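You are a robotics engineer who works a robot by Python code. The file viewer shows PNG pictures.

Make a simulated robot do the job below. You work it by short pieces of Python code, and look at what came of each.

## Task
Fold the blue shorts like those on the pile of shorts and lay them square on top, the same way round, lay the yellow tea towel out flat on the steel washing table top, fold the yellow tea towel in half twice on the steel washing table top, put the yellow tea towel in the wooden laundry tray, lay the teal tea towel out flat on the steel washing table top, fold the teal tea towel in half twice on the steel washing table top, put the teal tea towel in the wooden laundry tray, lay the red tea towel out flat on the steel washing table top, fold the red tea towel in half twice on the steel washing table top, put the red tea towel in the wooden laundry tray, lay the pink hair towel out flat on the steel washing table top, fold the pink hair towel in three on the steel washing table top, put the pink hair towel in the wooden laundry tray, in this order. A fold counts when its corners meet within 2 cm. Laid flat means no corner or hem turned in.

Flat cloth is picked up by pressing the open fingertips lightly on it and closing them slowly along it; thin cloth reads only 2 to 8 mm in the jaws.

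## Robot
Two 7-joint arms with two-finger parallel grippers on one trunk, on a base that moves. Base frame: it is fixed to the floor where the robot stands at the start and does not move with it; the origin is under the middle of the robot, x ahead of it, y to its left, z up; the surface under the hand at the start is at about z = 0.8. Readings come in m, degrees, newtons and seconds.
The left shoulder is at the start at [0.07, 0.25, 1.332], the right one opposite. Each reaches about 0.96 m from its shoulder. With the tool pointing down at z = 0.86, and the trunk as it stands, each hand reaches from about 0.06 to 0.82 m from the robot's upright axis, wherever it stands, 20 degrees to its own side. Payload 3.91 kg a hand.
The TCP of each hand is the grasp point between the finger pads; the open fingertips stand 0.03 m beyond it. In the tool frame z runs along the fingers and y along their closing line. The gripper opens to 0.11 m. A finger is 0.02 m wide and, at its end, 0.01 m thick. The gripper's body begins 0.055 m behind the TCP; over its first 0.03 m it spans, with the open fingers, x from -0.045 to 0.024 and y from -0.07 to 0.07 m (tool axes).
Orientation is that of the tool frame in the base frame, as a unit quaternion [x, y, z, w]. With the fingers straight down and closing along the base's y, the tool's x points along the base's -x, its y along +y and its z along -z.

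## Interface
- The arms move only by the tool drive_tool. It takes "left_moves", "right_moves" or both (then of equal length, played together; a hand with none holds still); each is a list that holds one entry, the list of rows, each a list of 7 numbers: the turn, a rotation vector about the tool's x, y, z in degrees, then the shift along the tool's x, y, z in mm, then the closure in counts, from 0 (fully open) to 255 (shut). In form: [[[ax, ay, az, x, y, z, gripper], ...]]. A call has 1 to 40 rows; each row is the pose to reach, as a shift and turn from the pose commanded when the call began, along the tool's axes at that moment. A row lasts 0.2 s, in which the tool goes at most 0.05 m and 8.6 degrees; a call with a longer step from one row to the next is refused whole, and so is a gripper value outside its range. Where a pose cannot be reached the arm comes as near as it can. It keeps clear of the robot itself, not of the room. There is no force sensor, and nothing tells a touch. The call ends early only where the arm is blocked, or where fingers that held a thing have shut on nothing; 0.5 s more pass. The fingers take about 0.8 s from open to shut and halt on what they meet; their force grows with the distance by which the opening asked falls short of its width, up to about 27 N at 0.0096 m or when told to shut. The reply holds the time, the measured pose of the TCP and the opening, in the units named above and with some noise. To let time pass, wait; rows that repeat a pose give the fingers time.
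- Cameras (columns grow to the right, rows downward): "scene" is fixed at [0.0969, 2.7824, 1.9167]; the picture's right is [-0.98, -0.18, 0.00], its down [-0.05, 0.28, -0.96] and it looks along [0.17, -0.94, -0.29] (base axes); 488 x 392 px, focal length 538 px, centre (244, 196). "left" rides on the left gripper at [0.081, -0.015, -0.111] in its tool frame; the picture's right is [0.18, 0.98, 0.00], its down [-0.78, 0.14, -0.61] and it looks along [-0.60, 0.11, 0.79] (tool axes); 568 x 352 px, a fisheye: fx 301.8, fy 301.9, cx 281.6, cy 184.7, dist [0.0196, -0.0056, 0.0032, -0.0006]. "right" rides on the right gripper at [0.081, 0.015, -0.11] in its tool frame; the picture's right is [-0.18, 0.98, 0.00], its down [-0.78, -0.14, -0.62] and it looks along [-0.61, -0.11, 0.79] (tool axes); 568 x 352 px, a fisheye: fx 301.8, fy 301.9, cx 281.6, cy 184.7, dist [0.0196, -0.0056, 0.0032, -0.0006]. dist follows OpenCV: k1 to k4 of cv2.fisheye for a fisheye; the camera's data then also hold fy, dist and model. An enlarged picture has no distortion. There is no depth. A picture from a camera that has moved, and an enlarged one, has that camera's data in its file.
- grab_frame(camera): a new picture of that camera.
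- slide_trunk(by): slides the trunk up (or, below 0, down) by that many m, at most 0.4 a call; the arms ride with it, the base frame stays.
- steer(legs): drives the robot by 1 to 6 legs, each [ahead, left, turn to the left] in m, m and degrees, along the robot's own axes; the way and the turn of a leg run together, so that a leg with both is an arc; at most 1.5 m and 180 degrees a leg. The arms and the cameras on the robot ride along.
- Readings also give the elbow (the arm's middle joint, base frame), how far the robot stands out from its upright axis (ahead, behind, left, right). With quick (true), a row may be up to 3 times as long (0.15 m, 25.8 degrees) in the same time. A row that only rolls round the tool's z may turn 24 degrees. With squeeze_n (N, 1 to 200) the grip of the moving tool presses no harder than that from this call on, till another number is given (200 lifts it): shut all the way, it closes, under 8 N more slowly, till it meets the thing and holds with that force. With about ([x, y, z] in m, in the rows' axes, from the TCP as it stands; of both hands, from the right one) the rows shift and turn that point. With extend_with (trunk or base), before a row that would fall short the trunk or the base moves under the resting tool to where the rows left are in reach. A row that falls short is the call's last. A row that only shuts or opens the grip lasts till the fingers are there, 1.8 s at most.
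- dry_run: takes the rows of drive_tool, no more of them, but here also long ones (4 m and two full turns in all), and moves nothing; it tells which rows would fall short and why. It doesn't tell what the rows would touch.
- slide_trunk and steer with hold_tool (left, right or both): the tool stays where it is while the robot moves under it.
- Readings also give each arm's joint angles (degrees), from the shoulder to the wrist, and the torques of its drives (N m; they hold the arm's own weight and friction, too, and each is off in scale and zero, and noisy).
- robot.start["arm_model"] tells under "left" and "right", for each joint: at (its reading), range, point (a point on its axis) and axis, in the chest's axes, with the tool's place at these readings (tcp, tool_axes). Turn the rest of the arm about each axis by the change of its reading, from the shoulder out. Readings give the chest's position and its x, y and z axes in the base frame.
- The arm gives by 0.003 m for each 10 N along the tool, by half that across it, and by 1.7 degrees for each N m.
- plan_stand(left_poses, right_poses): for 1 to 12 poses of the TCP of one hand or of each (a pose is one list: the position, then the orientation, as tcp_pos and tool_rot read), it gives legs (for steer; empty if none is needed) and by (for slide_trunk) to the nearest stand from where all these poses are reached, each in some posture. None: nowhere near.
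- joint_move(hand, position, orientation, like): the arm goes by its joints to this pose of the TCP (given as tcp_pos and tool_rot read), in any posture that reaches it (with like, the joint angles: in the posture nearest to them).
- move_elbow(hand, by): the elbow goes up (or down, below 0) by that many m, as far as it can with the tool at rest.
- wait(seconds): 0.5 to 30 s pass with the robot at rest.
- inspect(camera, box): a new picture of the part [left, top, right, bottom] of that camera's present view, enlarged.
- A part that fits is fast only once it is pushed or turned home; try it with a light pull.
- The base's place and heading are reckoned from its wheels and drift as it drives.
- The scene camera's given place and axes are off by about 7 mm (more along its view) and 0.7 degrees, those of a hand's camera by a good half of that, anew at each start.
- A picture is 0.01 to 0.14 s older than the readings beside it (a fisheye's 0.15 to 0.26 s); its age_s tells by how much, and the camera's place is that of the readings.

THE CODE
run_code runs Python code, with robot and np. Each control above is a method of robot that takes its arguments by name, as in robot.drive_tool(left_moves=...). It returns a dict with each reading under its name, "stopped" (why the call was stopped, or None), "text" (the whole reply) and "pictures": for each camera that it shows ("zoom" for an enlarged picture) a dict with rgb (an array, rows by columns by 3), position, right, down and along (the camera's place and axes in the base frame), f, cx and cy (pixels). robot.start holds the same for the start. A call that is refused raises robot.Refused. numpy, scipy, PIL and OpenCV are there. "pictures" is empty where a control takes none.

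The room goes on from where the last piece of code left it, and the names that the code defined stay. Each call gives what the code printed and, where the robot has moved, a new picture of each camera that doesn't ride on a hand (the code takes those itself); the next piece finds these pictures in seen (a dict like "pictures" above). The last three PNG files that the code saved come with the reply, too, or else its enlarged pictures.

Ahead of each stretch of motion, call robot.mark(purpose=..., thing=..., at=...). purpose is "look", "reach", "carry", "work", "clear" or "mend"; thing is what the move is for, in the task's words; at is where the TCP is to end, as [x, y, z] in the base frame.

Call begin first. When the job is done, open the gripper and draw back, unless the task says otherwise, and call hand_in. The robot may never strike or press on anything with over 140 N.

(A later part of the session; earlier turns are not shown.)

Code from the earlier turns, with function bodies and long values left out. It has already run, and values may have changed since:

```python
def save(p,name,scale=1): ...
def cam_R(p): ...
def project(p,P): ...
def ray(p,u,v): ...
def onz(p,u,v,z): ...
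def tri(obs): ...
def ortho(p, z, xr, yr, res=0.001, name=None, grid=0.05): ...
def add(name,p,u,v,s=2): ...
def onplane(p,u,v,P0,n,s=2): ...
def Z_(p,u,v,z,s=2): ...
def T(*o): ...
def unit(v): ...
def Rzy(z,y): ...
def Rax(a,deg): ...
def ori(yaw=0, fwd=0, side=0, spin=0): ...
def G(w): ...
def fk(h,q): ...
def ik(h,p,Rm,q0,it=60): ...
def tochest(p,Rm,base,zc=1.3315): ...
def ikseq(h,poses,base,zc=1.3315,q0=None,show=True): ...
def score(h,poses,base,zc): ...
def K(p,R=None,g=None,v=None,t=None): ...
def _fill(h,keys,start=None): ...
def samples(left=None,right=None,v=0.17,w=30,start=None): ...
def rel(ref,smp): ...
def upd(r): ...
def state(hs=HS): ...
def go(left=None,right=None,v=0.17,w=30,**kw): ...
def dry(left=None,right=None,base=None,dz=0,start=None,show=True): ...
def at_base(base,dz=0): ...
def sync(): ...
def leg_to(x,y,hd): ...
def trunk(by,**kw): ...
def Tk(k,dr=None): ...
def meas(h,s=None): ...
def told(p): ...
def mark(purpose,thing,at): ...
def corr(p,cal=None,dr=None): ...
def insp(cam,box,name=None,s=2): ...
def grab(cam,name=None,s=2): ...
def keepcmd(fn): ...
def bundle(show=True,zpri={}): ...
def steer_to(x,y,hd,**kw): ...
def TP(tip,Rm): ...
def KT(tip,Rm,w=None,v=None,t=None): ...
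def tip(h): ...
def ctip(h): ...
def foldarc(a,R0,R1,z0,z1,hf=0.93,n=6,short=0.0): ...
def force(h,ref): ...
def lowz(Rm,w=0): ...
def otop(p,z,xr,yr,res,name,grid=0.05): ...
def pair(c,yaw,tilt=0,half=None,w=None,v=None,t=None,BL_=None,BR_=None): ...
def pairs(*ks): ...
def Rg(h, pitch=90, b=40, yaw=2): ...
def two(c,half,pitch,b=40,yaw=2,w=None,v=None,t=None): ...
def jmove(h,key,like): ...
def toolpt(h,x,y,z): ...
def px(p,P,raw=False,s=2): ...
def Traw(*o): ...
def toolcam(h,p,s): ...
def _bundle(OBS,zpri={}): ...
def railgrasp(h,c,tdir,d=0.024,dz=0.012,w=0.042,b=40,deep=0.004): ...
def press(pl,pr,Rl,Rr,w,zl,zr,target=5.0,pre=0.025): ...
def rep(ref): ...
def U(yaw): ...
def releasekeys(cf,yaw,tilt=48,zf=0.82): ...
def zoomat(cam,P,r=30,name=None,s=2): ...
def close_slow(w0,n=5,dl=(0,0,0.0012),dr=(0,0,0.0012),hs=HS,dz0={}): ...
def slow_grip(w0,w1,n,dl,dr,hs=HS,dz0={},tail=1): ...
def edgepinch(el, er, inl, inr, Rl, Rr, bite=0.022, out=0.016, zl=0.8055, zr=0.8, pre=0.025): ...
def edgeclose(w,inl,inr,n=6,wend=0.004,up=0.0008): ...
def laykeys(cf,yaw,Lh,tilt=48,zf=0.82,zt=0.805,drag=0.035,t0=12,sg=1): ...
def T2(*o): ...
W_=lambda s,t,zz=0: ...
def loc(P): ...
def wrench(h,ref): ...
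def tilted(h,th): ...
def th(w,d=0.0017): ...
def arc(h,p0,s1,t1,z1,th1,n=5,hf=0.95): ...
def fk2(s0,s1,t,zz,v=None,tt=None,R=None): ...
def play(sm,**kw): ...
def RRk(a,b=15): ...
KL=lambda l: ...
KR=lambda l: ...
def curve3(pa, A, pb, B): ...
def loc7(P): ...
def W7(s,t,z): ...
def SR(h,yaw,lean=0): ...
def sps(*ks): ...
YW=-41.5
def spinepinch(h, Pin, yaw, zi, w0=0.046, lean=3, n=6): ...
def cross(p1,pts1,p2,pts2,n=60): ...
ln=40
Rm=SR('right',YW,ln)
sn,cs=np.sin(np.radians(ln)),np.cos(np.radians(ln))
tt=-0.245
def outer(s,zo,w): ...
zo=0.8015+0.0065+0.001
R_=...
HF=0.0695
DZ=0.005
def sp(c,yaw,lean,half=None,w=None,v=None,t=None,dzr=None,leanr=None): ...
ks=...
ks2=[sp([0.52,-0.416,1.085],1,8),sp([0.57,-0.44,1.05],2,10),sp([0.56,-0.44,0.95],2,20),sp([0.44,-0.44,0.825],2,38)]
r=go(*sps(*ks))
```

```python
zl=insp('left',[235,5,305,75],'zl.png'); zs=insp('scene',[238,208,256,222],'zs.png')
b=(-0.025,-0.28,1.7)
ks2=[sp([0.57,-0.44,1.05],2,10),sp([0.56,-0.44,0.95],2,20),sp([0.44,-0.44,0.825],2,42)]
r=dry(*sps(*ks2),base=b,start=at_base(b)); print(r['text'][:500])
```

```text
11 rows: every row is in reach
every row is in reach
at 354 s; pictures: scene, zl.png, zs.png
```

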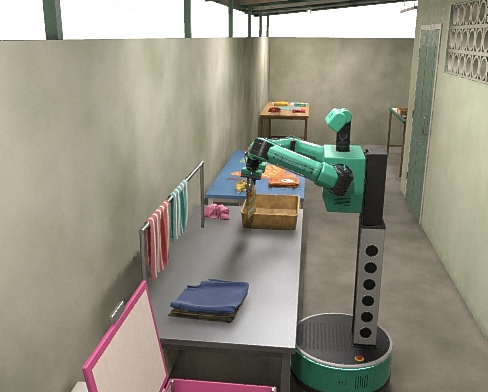

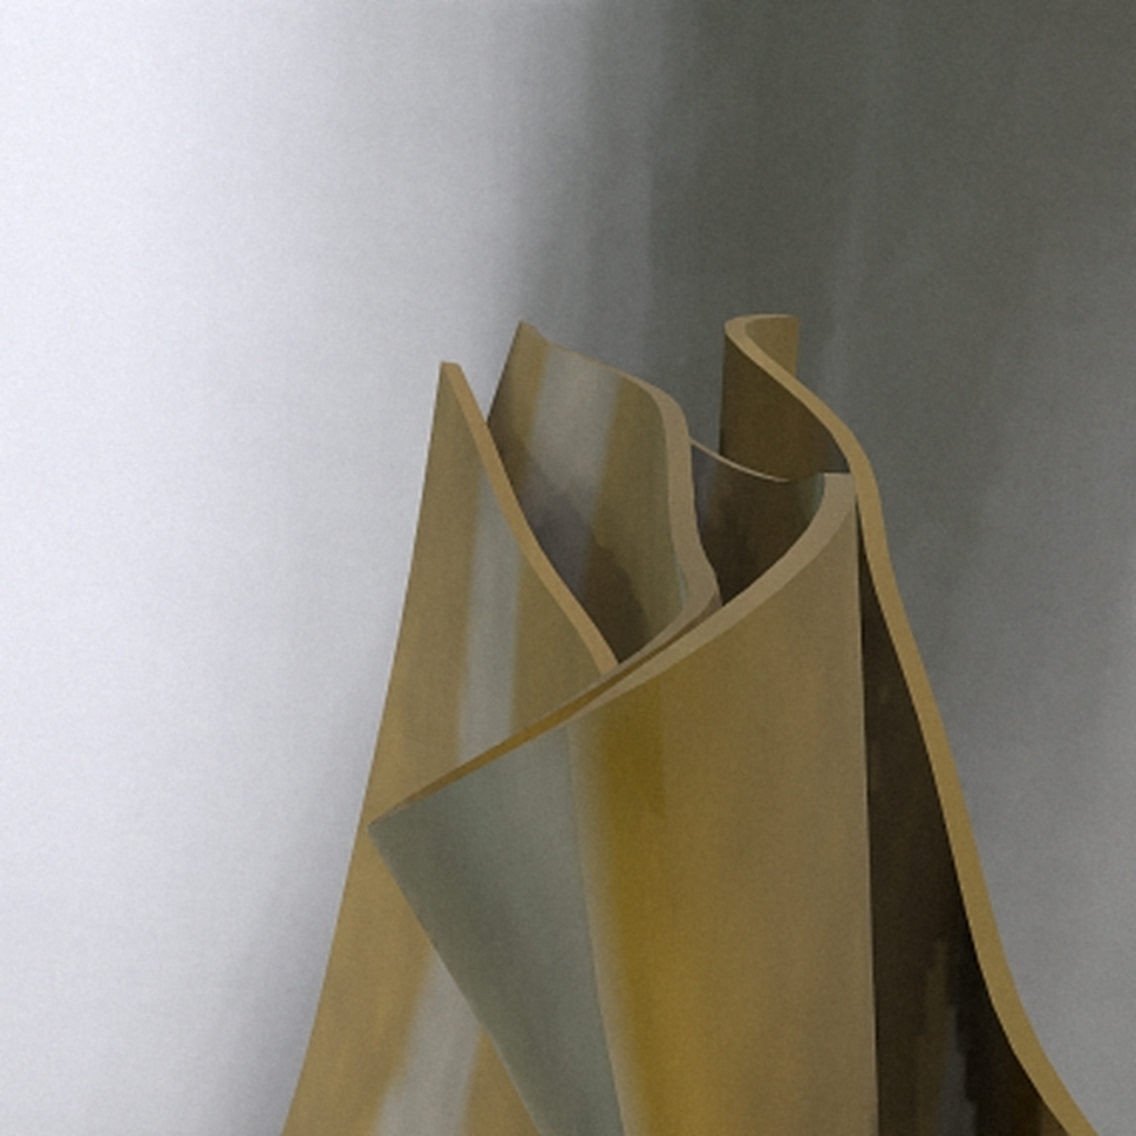

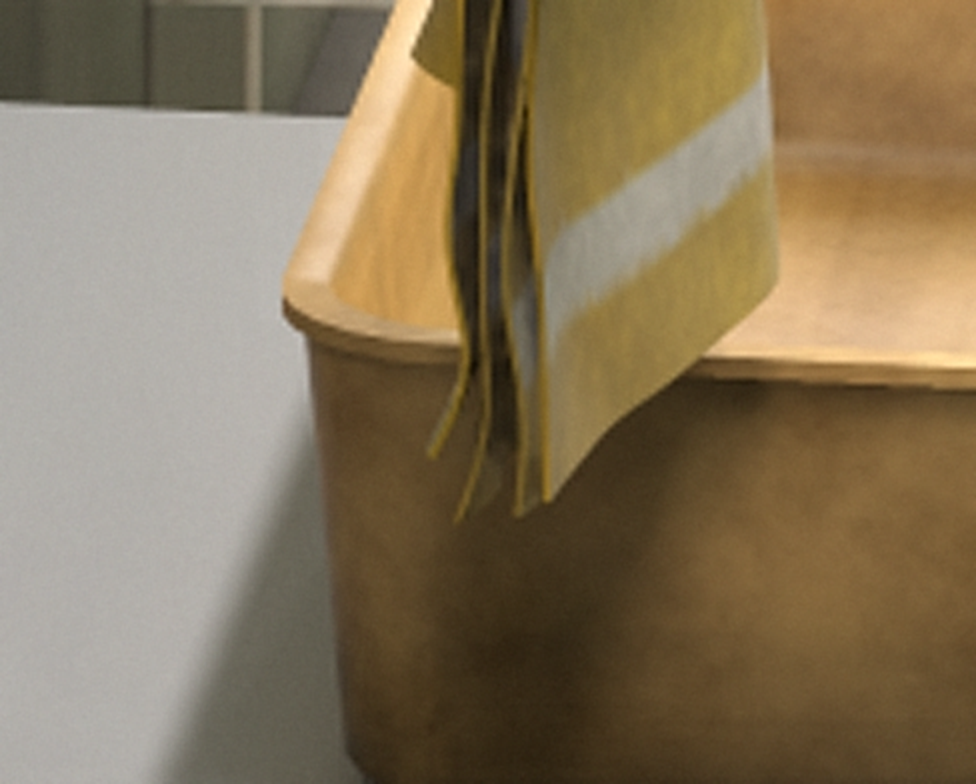

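```python
for n,a,b_ in [('BR',(450,363),(548,500)),('TR',(522,322),(518,518)),('Bp',(797,317),(432,458))]: print(n,T((zl,*a),(zs,*b_)))
mark('carry','yellow tea towel',[0.515,-0.346,1.115])
r=steer_to(-0.025,-0.28,1.7); state()
pl=grab('left','l.png'); pr=grab('right','r.png'); z=insp('scene',[215,170,315,250],'z.png')
```

```text
BR (array([ 0.5136, -0.0272,  0.9419]), [0.0031, 0.0031])
TR (array([ 0.5183, -0.0245,  0.9392]), [0.0033, 0.0033])
Bp (array([ 0.5332, -0.0197,  0.9509]), [0.0028, 0.0028])
left p [ 0.5273 -0.3565  1.1155] dev mm [0. 0. 0.] rot 0.0 w 0.0062 q [ 113.    4. -108.   93.  104.  -72.   -7.] elb [ 0.42 -0.01  1.4 ]
right p [ 0.5268 -0.4971  1.1188] dev mm [0. 0. 0.] rot 0.0 w 0.0031 q [ 92.  52. -84. 116.  87. -93. -25.] elb [ 0.33 -0.83  1.27]
t 357.1 chest [-0.007, -0.2875, 1.252] base [-0.0114, -0.2862, 1.5]
at 359 s; pictures: scene, l.png, r.png, z.png
```

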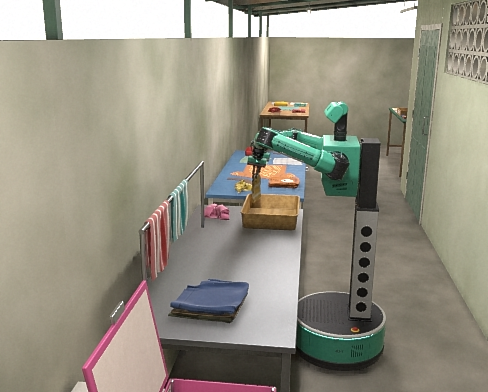

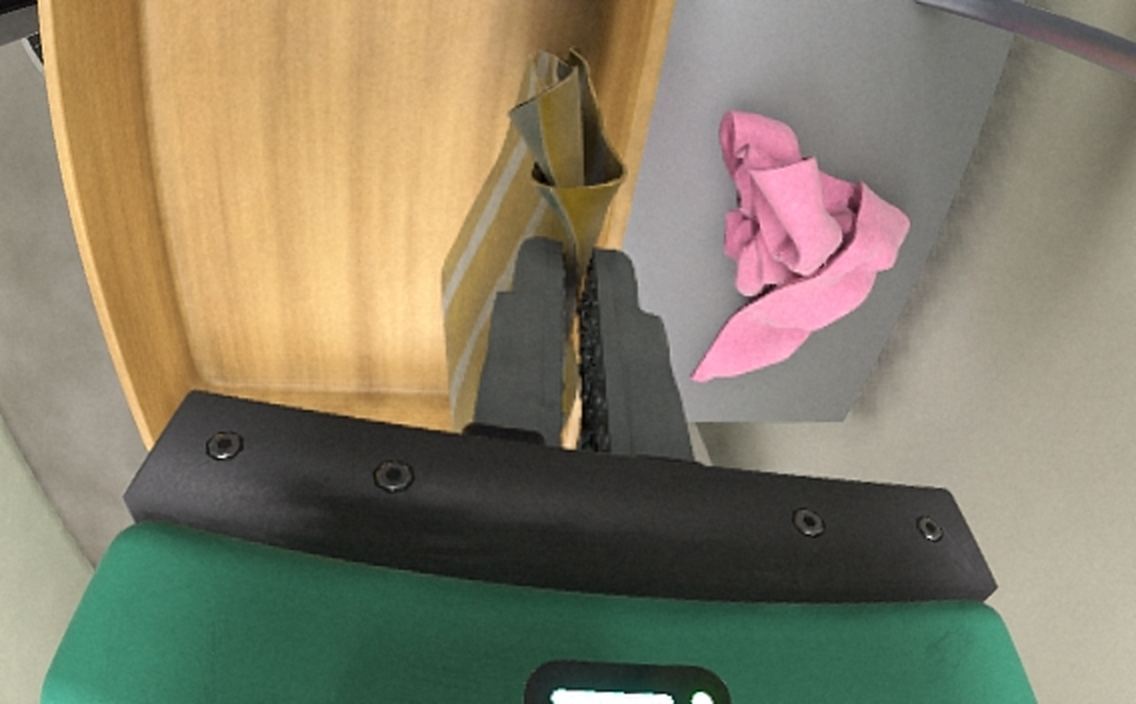

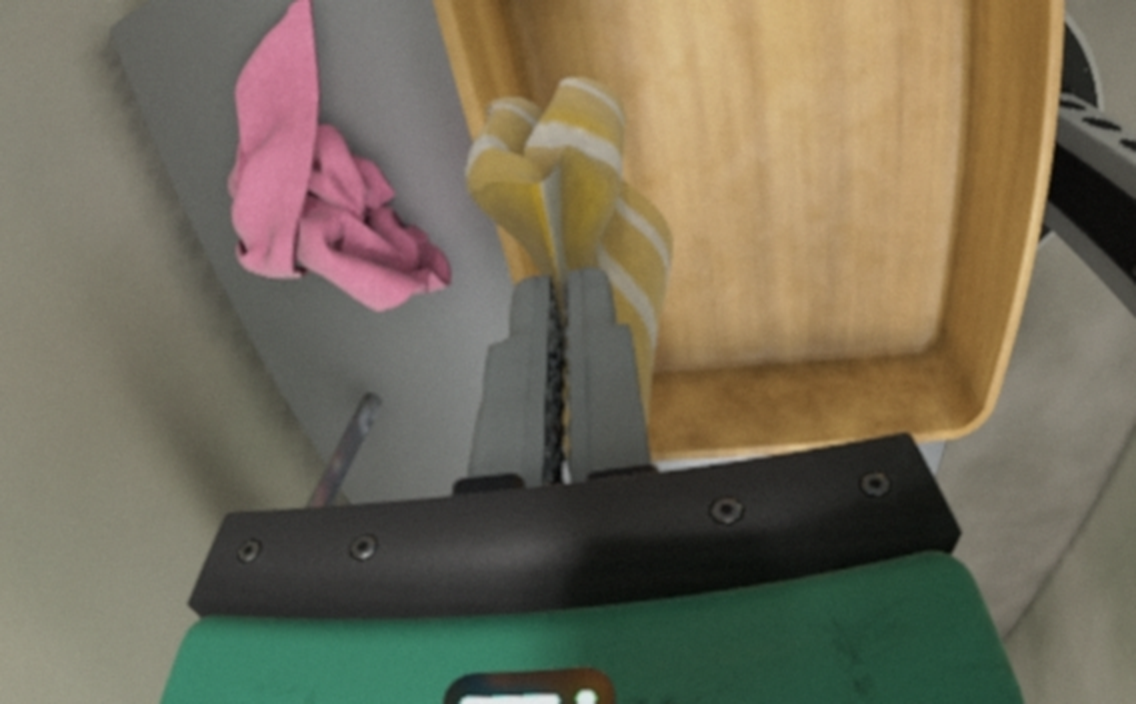

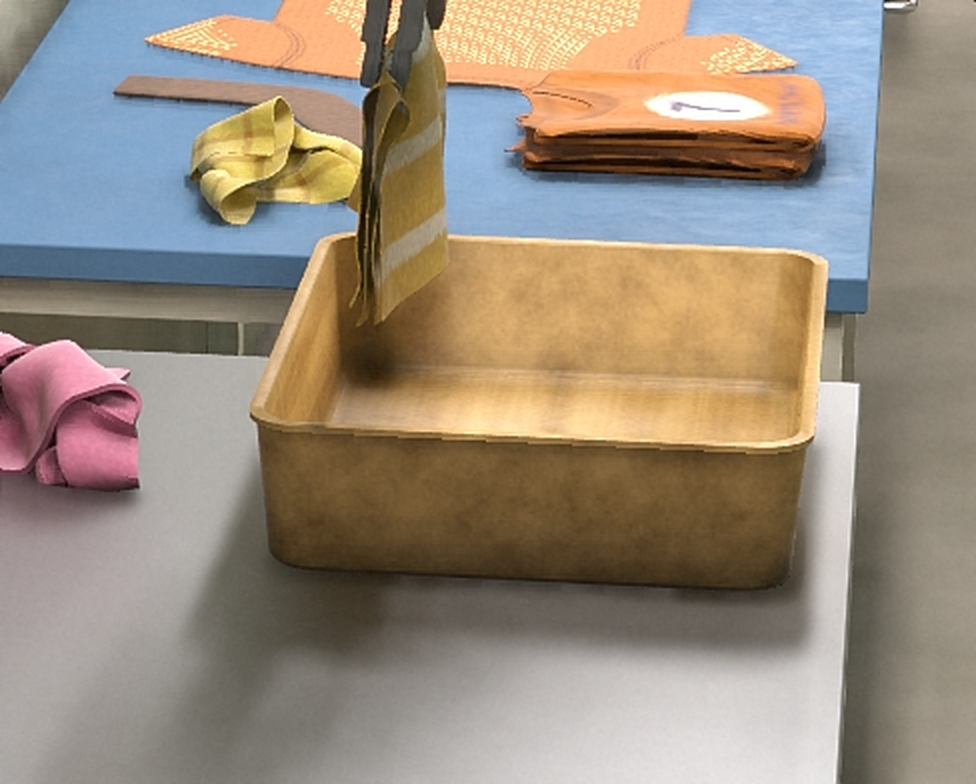

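```python
PINK_L=pl; PINK_R=pr
pkl=insp('left',[335,45,465,200]); pkr=insp('right',[100,0,240,165])
print('post',Z_(pr,372,398,0.802),Z_(pl,918,2,0.805))
print('floor R',[np.round(Z_(pr,a,b,0.808),3) for a,b in [(935,350),(660,372),(955,200),(965,10),(530,80)]])
print('rim R',[np.round(Z_(pr,a,b,0.903),3) for a,b in [(985,425),(660,455),(1062,10),(435,5),(510,275)]])
print('floor L',[np.round(Z_(pl,a,b,0.813),3) for a,b in [(195,385),(440,392),(150,10),(155,200),(605,130)]])
print('rim L',[np.round(Z_(pl,a,b,0.908),3) for a,b in [(40,10),(145,445),(672,10),(625,240)]])
otop(pl,0.813,(0.22,0.95),(-0.70,-0.2),0.0007,'o1.png'); otop(pr,0.808,(0.22,0.95),(-0.70,-0.2),0.0007,'o2.png')
```

```text
post [ 0.8317 -0.2164  0.802 ] [ 0.825  -0.2243  0.805 ]
floor R [array([ 0.275, -0.254,  0.808]), array([ 0.529, -0.242,  0.808]), array([ 0.284, -0.399,  0.808]), array([ 0.289, -0.544,  0.808]), array([ 0.596, -0.508,  0.808])]
rim R [array([ 0.261, -0.252,  0.903]), array([ 0.527, -0.235,  0.903]), array([ 0.272, -0.56 ,  0.903]), array([ 0.617, -0.576,  0.903]), array([ 0.611, -0.404,  0.903])]
floor L [array([ 0.28 , -0.648,  0.813]), array([ 0.51 , -0.636,  0.813]), array([ 0.281, -0.325,  0.813]), array([ 0.275, -0.467,  0.813]), array([ 0.603, -0.388,  0.813])]
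rim L [array([ 0.258, -0.309,  0.908]), array([ 0.27 , -0.63 ,  0.908]), array([ 0.598, -0.292,  0.908]), array([ 0.605, -0.428,  0.908])]
at 359 s; pictures: o1.png, o2.png
```

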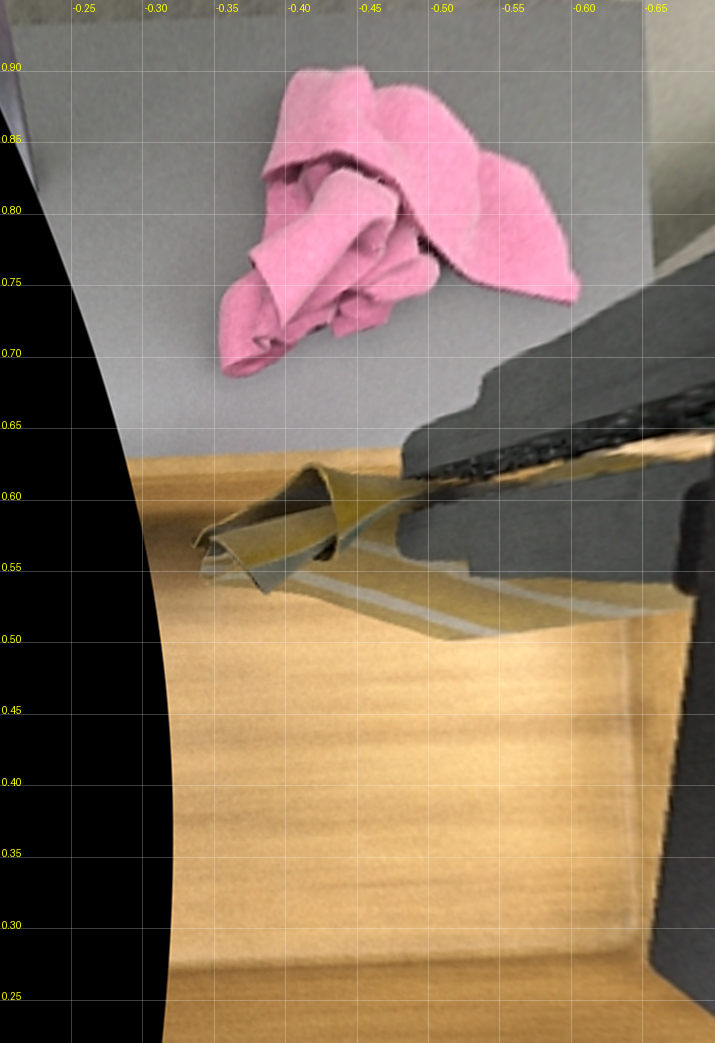

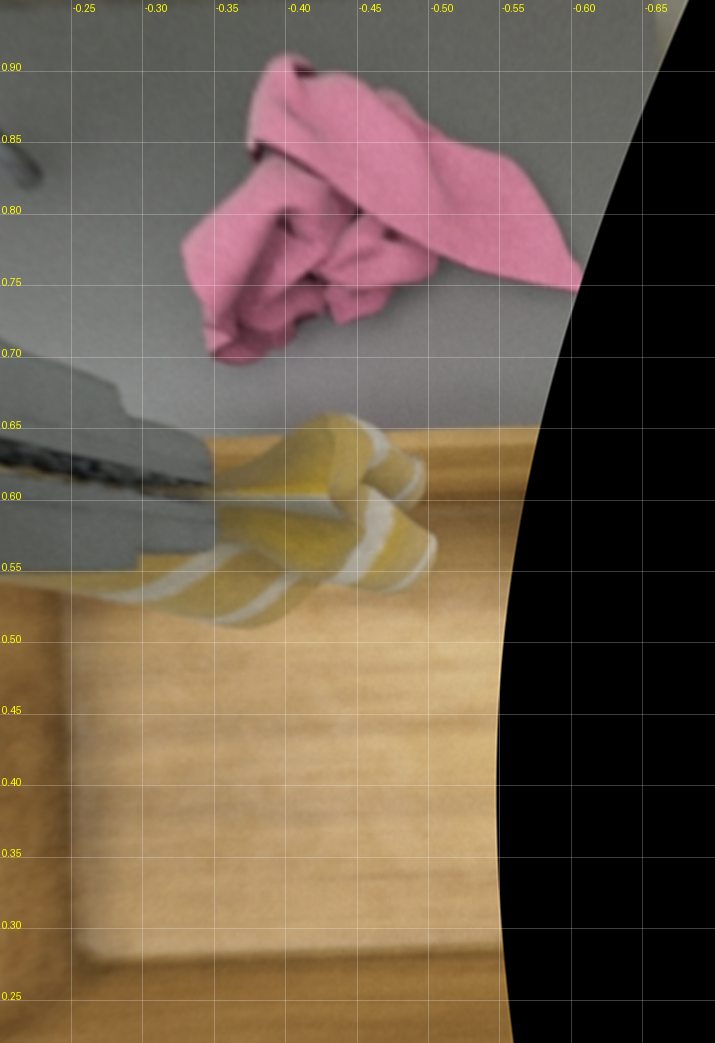

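```python
YT=-0.445
mark('carry','yellow tea towel',[0.42,-0.375,0.85])
ks=[sp([0.556,YT,1.02],2,18,t=0.8),sp([0.560,YT,0.968],2,24,t=0.8),sp([0.551,YT,0.955],2,26,t=0.4),sp([0.522,YT,0.943],2,27,t=0.6),sp([0.497,YT,0.917],2,27,t=0.4)]
r=go(*sps(*ks)); state()
pl=grab('left','l.png'); pr=grab('right','r.png'); z=insp('scene',[232,180,302,236],'z.png')
```

```text
left p [ 0.4812 -0.3756  0.9432] dev mm [ 0.2  0.4 -0.5] rot 0.3 w 0.0062 q [ 105.   -8. -125.  103.   68.  -62.   30.] elb [ 0.44 -0.09  1.34]
right p [ 0.4861 -0.5134  0.9491] dev mm [0.3 1.5 0.4] rot 0.2 w 0.0031 q [ 73.  60. -95. 130.  44. -74. -12.] elb [ 0.28 -0.86  1.19]
t 362.7 chest [-0.0075, -0.2878, 1.252] base [-0.0114, -0.2861, 1.5]
at 363 s; pictures: scene, l.png, r.png, z.png
```

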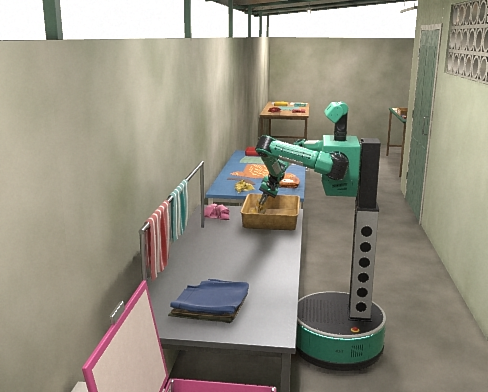

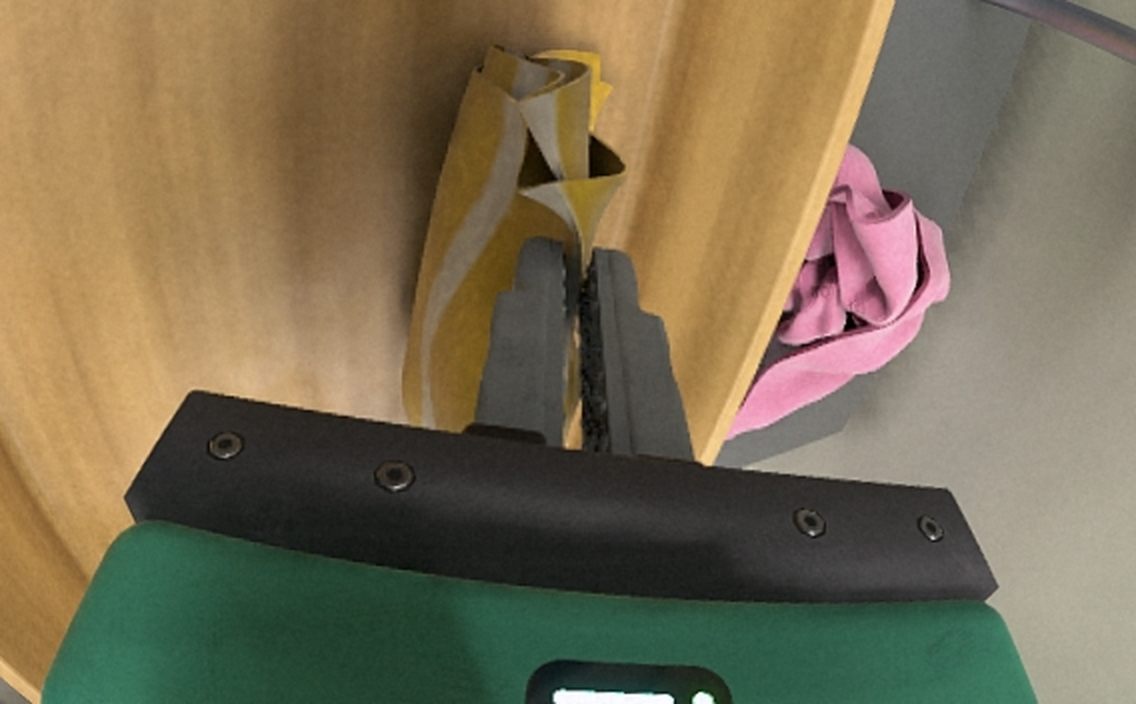

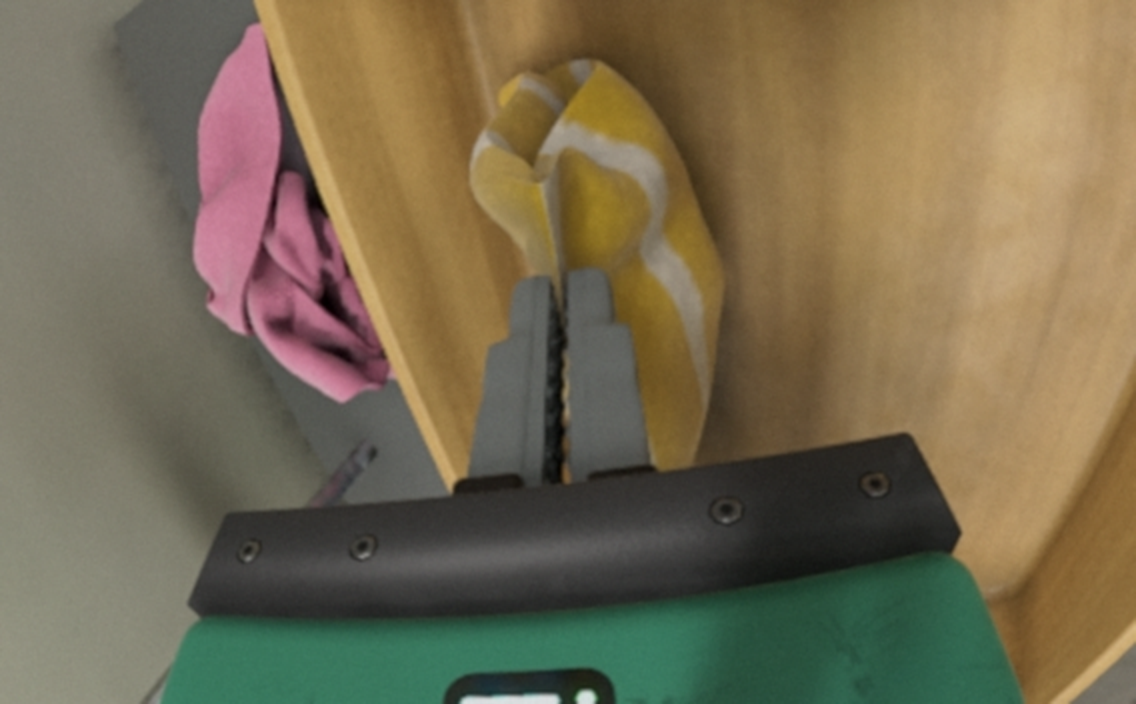

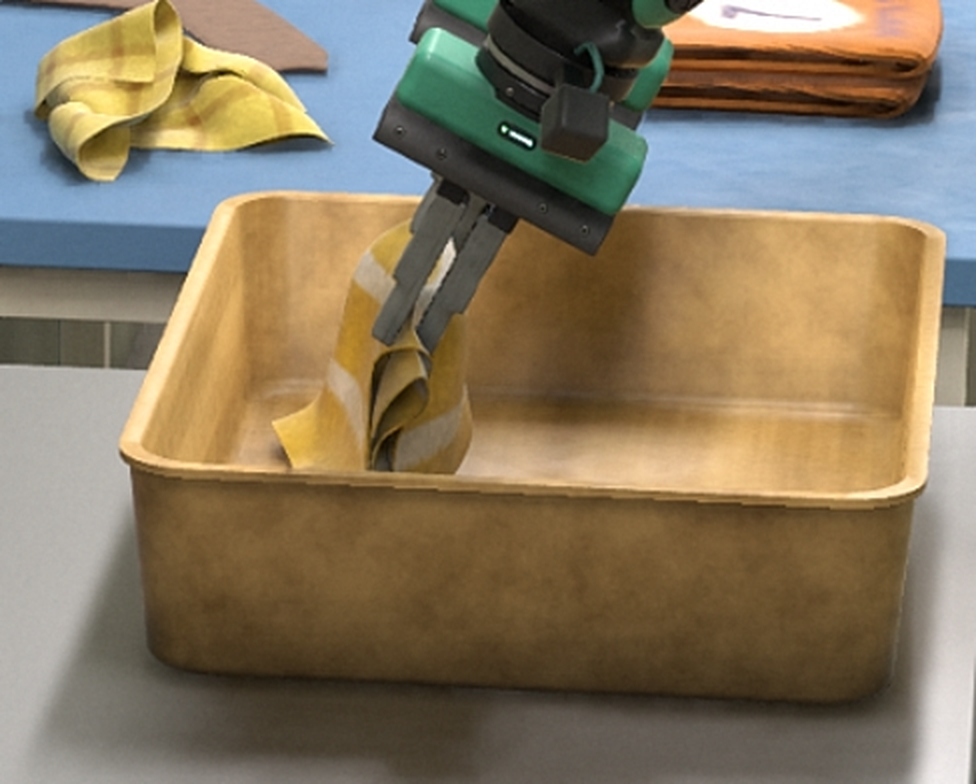

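```python
zl=insp('left',[225,5,325,105],'zl.png'); zr=insp('right',[225,10,375,160],'zr.png')
for a in [(480,68),(497,47),(600,55),(612,88),(405,380)]: print(np.round(Z_(pl,*a,0.815),3))
for a in [(600,62),(722,280),(695,460),(505,95)]: print(np.round(Z_(pr,*a,0.81),3))
print(pl['position'],pr['position'])
```

```text
[ 0.499 -0.343  0.815]
[ 0.505 -0.335  0.815]
[ 0.549 -0.332  0.815]
[ 0.559 -0.345  0.815]
[ 0.483 -0.491  0.815]
[ 0.534 -0.556  0.81 ]
[ 0.485 -0.456  0.81 ]
[ 0.5   -0.329  0.81 ]
[ 0.583 -0.543  0.81 ]
[ 0.4236 -0.3025  1.0352] [ 0.4332 -0.6008  1.0398]
at 363 s; pictures: zl.png, zr.png
```

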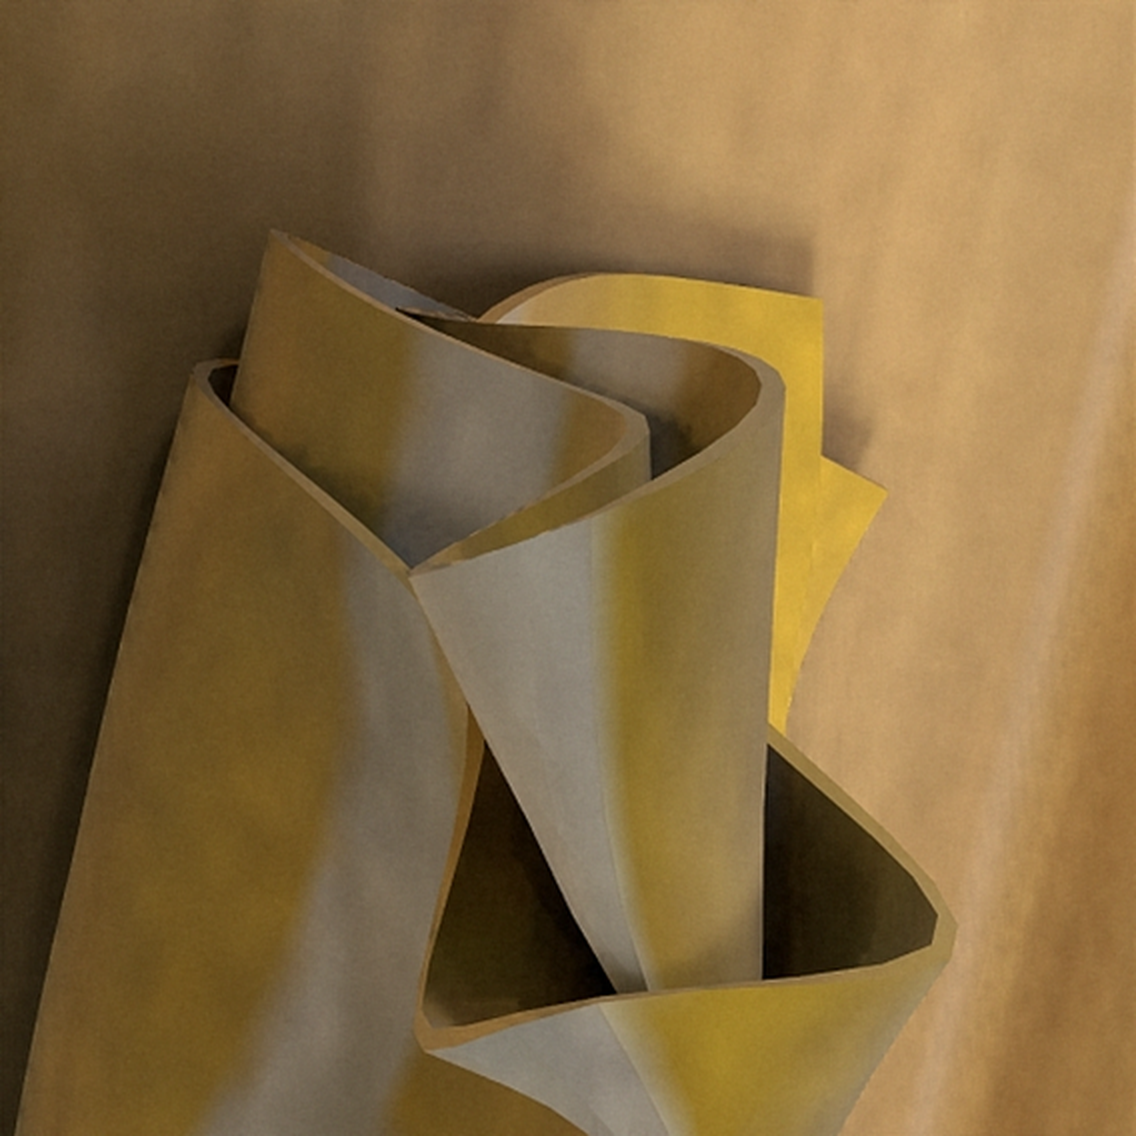

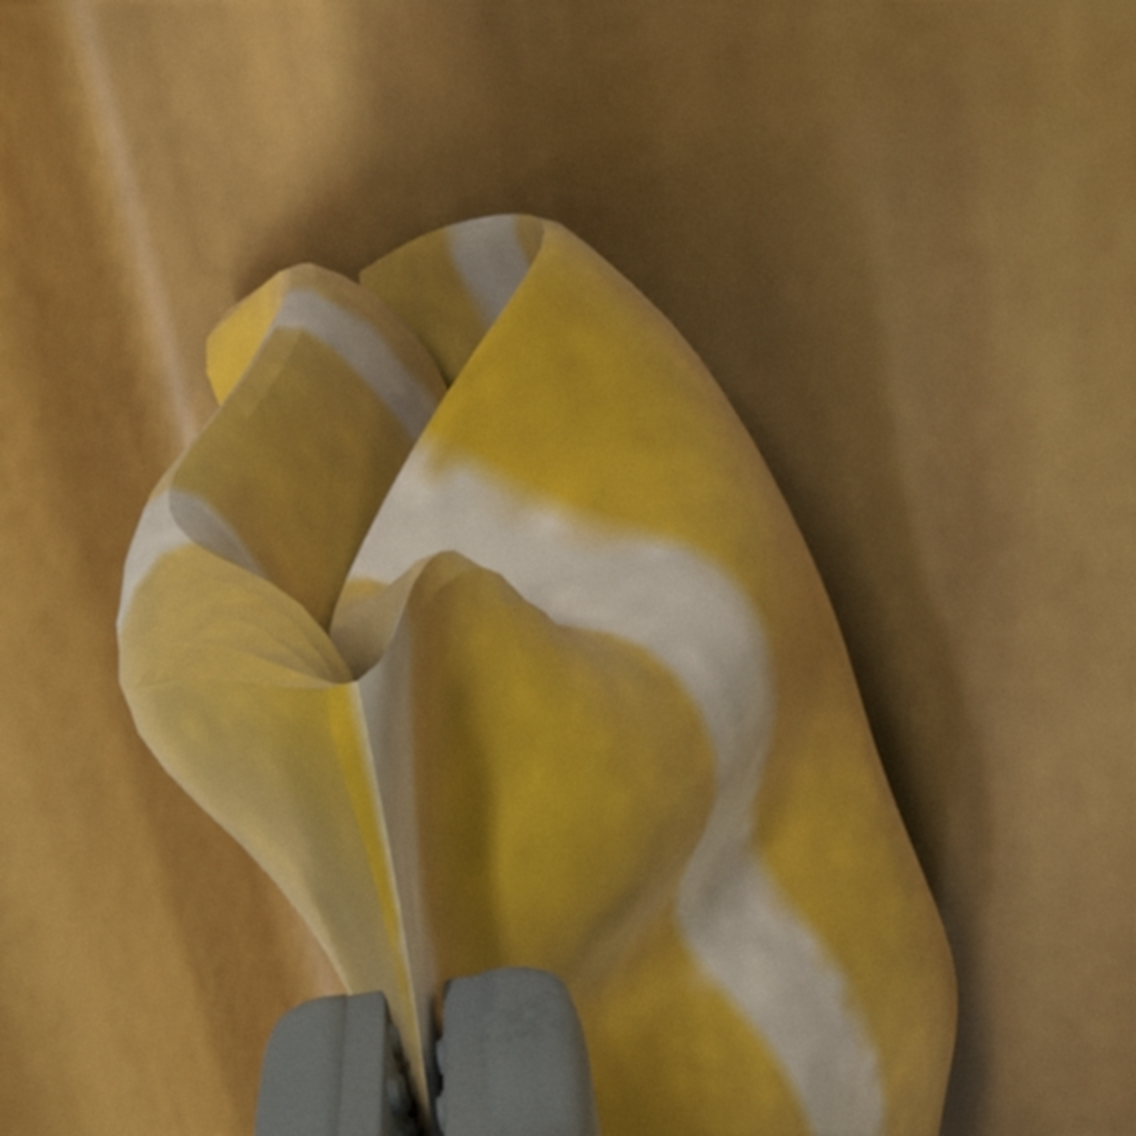

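```python
ks=[sp([0.462,YT,0.890],2,27,t=0.5),sp([0.425,YT,0.856],2,26,t=0.5),sp([0.402,YT,0.829],2,25,t=0.5,dzr=-0.002)]
r=go(*sps(*ks)); state()
pl=grab('left','l.png'); pr=grab('right','r.png'); z=insp('scene',[232,180,302,236],'z.png')
```

```text
left p [ 0.3875 -0.3752  0.8562] dev mm [0.6 0.8 0. ] rot 0.2 w 0.0062 q [  88.   -8. -124.  108.   54.  -74.   39.] elb [ 0.45 -0.1   1.22]
right p [ 0.3911 -0.5131  0.8543] dev mm [-0.6  1.8  0.1] rot 0.4 w 0.0031 q [  59.   61. -102.  135.   24.  -72.   -1.] elb [ 0.25 -0.87  1.14]
t 364.8 chest [-0.0079, -0.2879, 1.2513] base [-0.0114, -0.2861, 1.5]
at 365 s; pictures: scene, l.png, r.png, z.png
```

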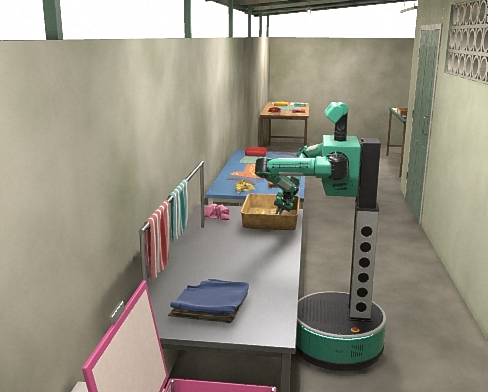

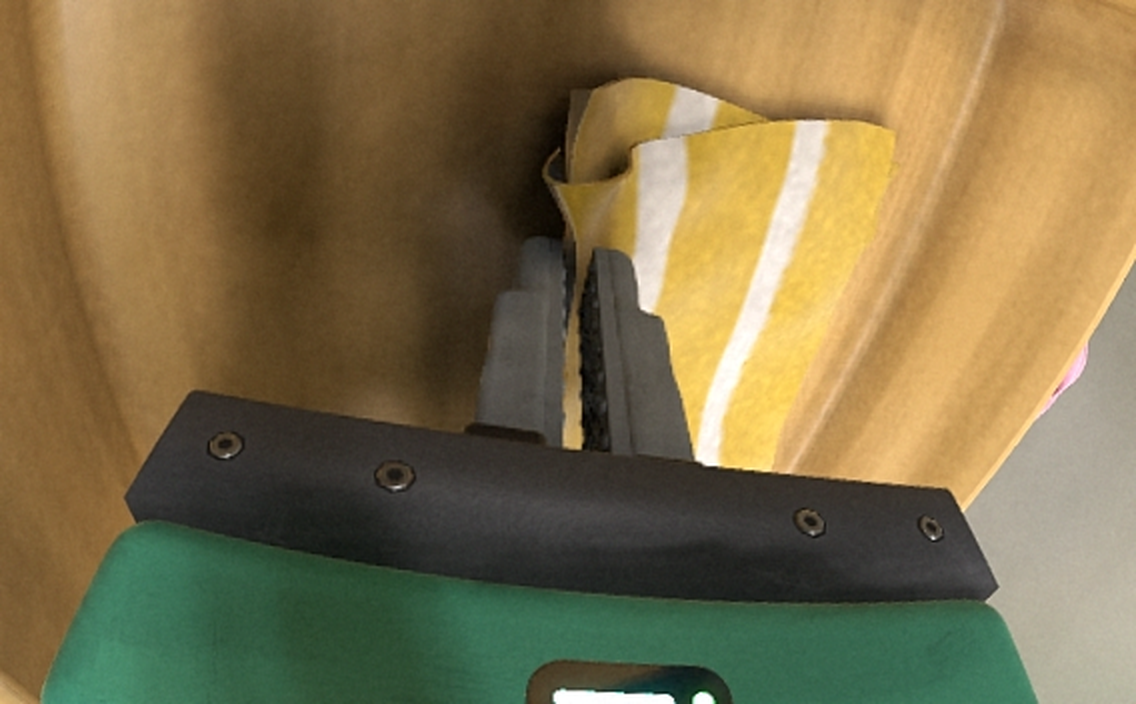

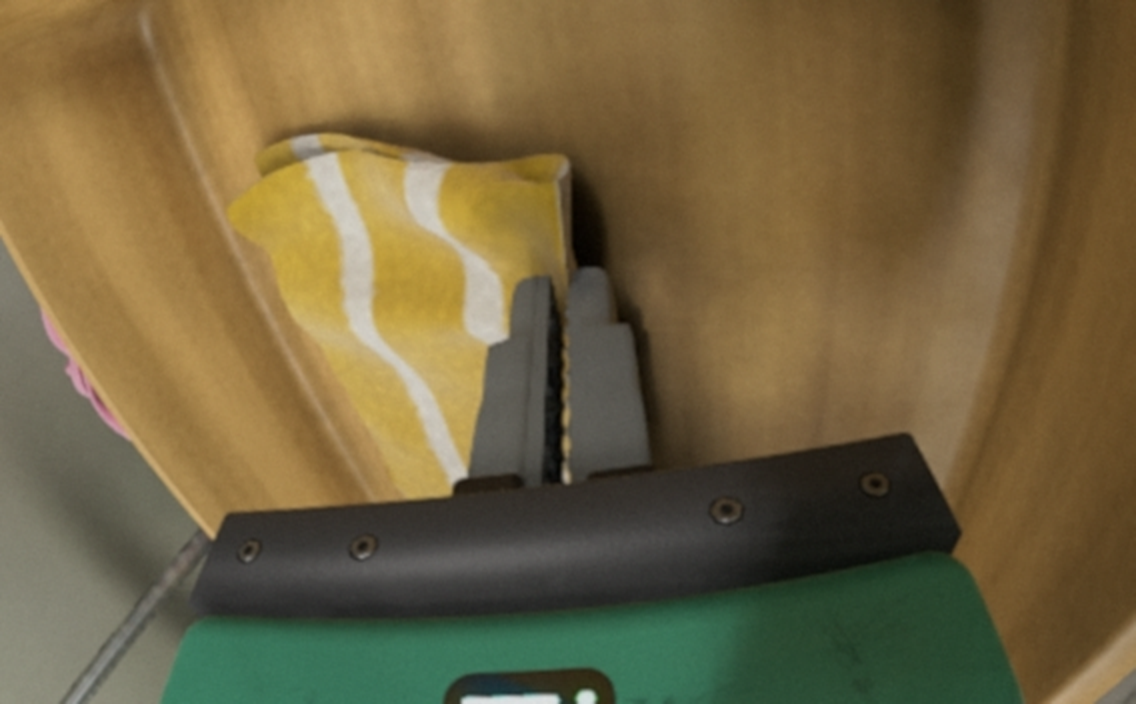

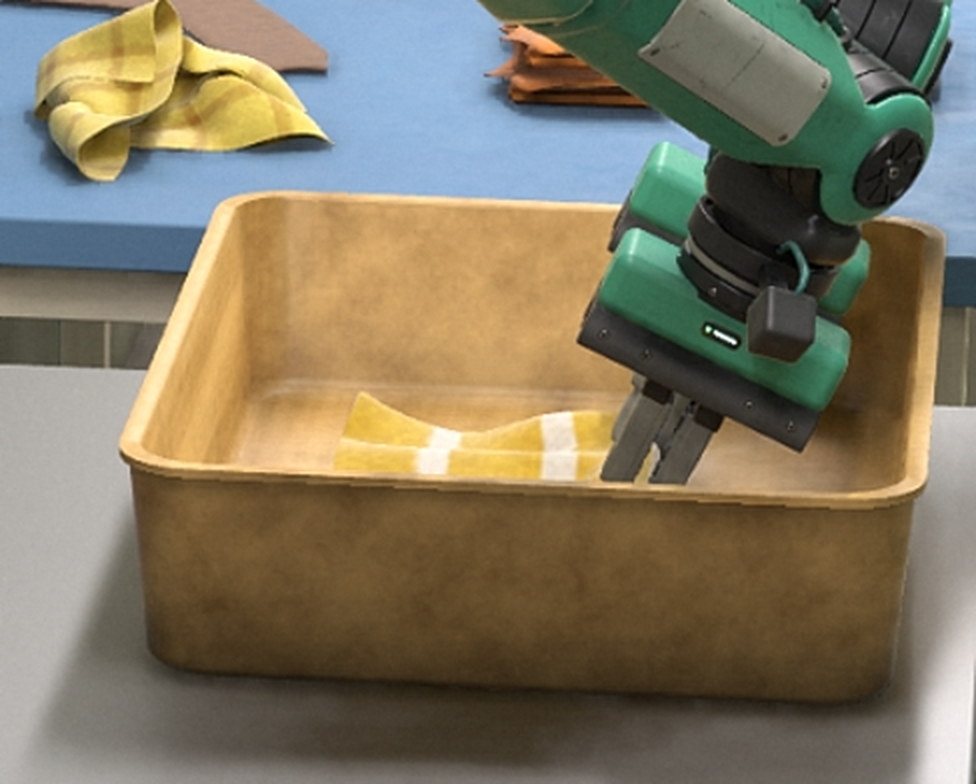

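```python
mark('clear','yellow tea towel',[0.42,-0.36,0.97])
ks=[sp([0.400,YT,0.831],2,25,w=0.022,t=0.6,dzr=-0.002),sp([0.383,YT,0.858],2,20,w=0.03,t=0.6,dzr=-0.002),sp([0.41,YT,0.94],2,8,w=0.035,half=0.078,t=0.8,dzr=-0.002)]
r=go(*sps(*ks)); state()
pl=grab('left','l.png'); pr=grab('right','r.png'); z=insp('scene',[232,180,302,236],'z.png')
```

```text
left p [ 0.4037 -0.3667  0.9688] dev mm [ 0.6  0.5 -0.9] rot 0.2 w 0.0339 q [  96.    2. -110.  109.   81.  -72.   19.] elb [ 0.45 -0.03  1.29]
right p [ 0.4083 -0.5218  0.9675] dev mm [-0.2  1.3 -0.2] rot 0.3 w 0.0347 q [ 76.  63. -93. 135.  67. -81. -16.] elb [ 0.27 -0.88  1.2 ]
t 369.0 chest [-0.0079, -0.2878, 1.252] base [-0.0114, -0.2861, 1.5]
at 369 s; pictures: scene, l.png, r.png, z.png
```

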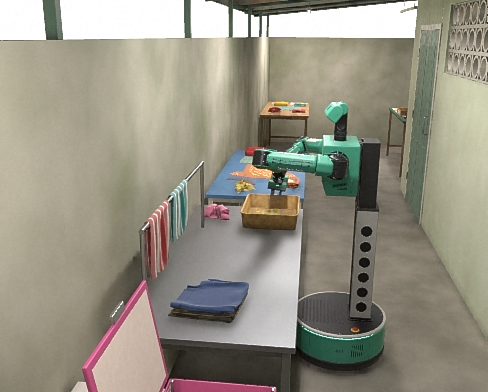

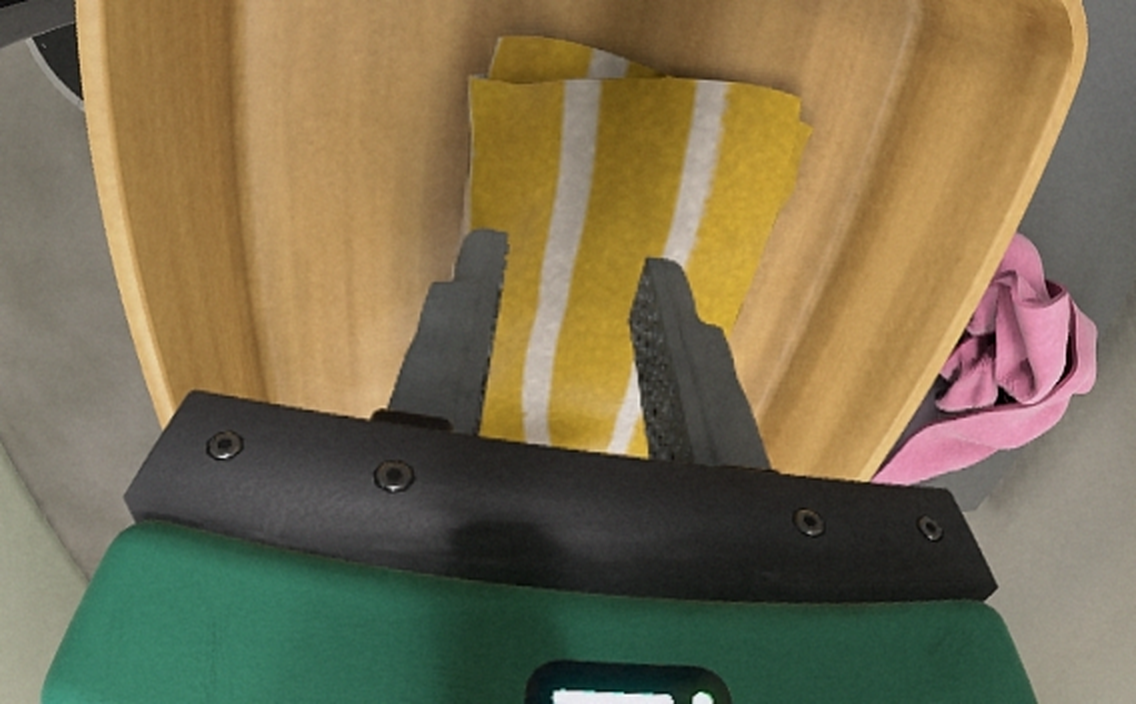

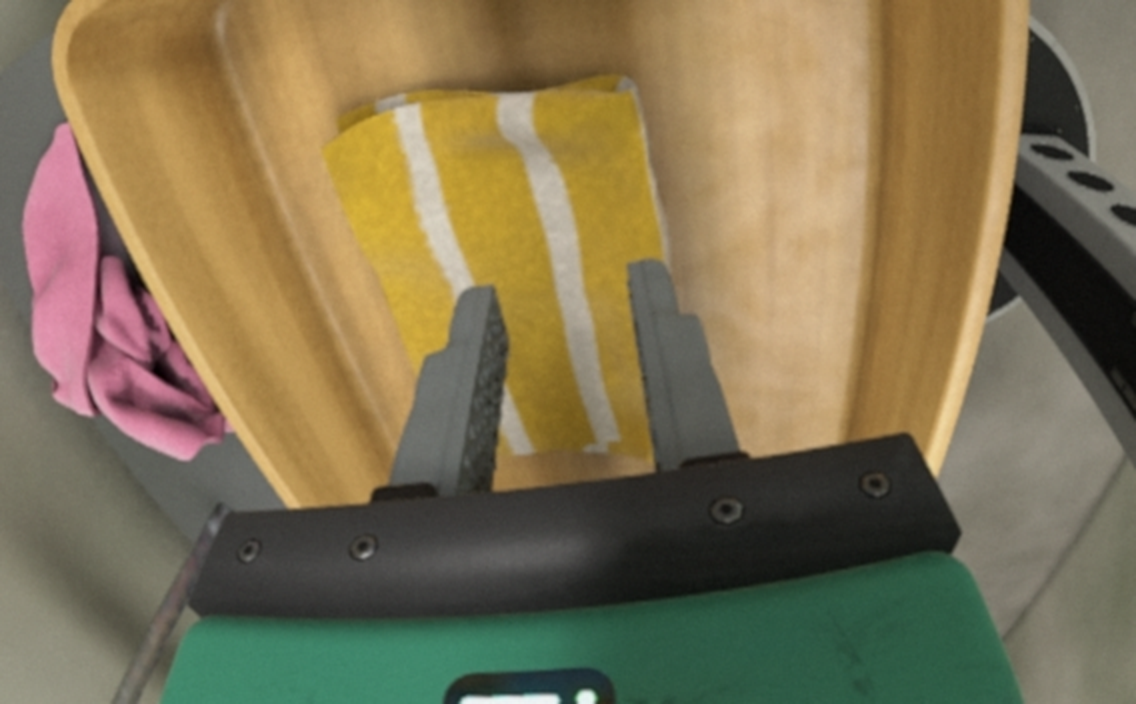

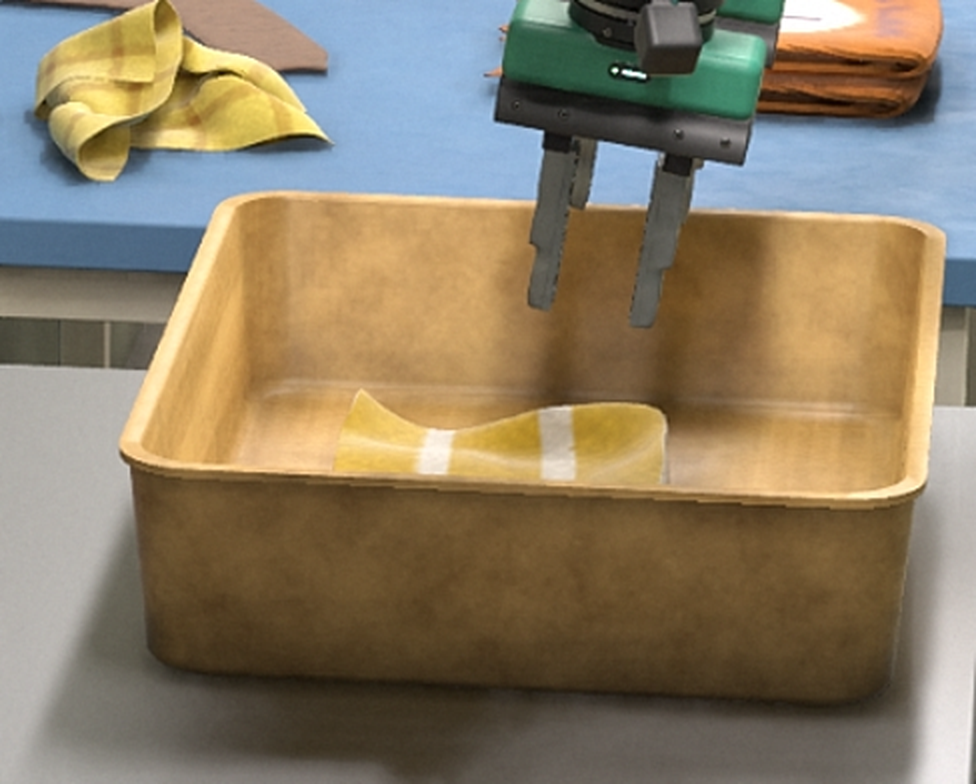

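```python
zl=insp('left',[360,20,430,90],'zl.png'); zr=insp('right',[145,25,225,105],'zr.png')
print(T((pr,325,150),(z,361,390)))
for a in [(800,98),(812,127),(470,77),(500,40)]: print(np.round(Z_(pl,*a,0.82),3))
for a in [(340,118),(632,80)]: print(np.round(Z_(pr,*a,0.815),3))
otop(pl,0.82,(0.34,0.62),(-0.60,-0.28),0.0004,'o1.png')
```

```text
(array([ 0.5355, -0.5492,  0.8372]), [0.0003, 0.0003])
[ 0.525 -0.321  0.82 ]
[ 0.537 -0.333  0.82 ]
[ 0.377 -0.344  0.82 ]
[ 0.387 -0.326  0.82 ]
[ 0.536 -0.558  0.815]
[ 0.397 -0.555  0.815]
at 369 s; pictures: zl.png, zr.png, o1.png
```

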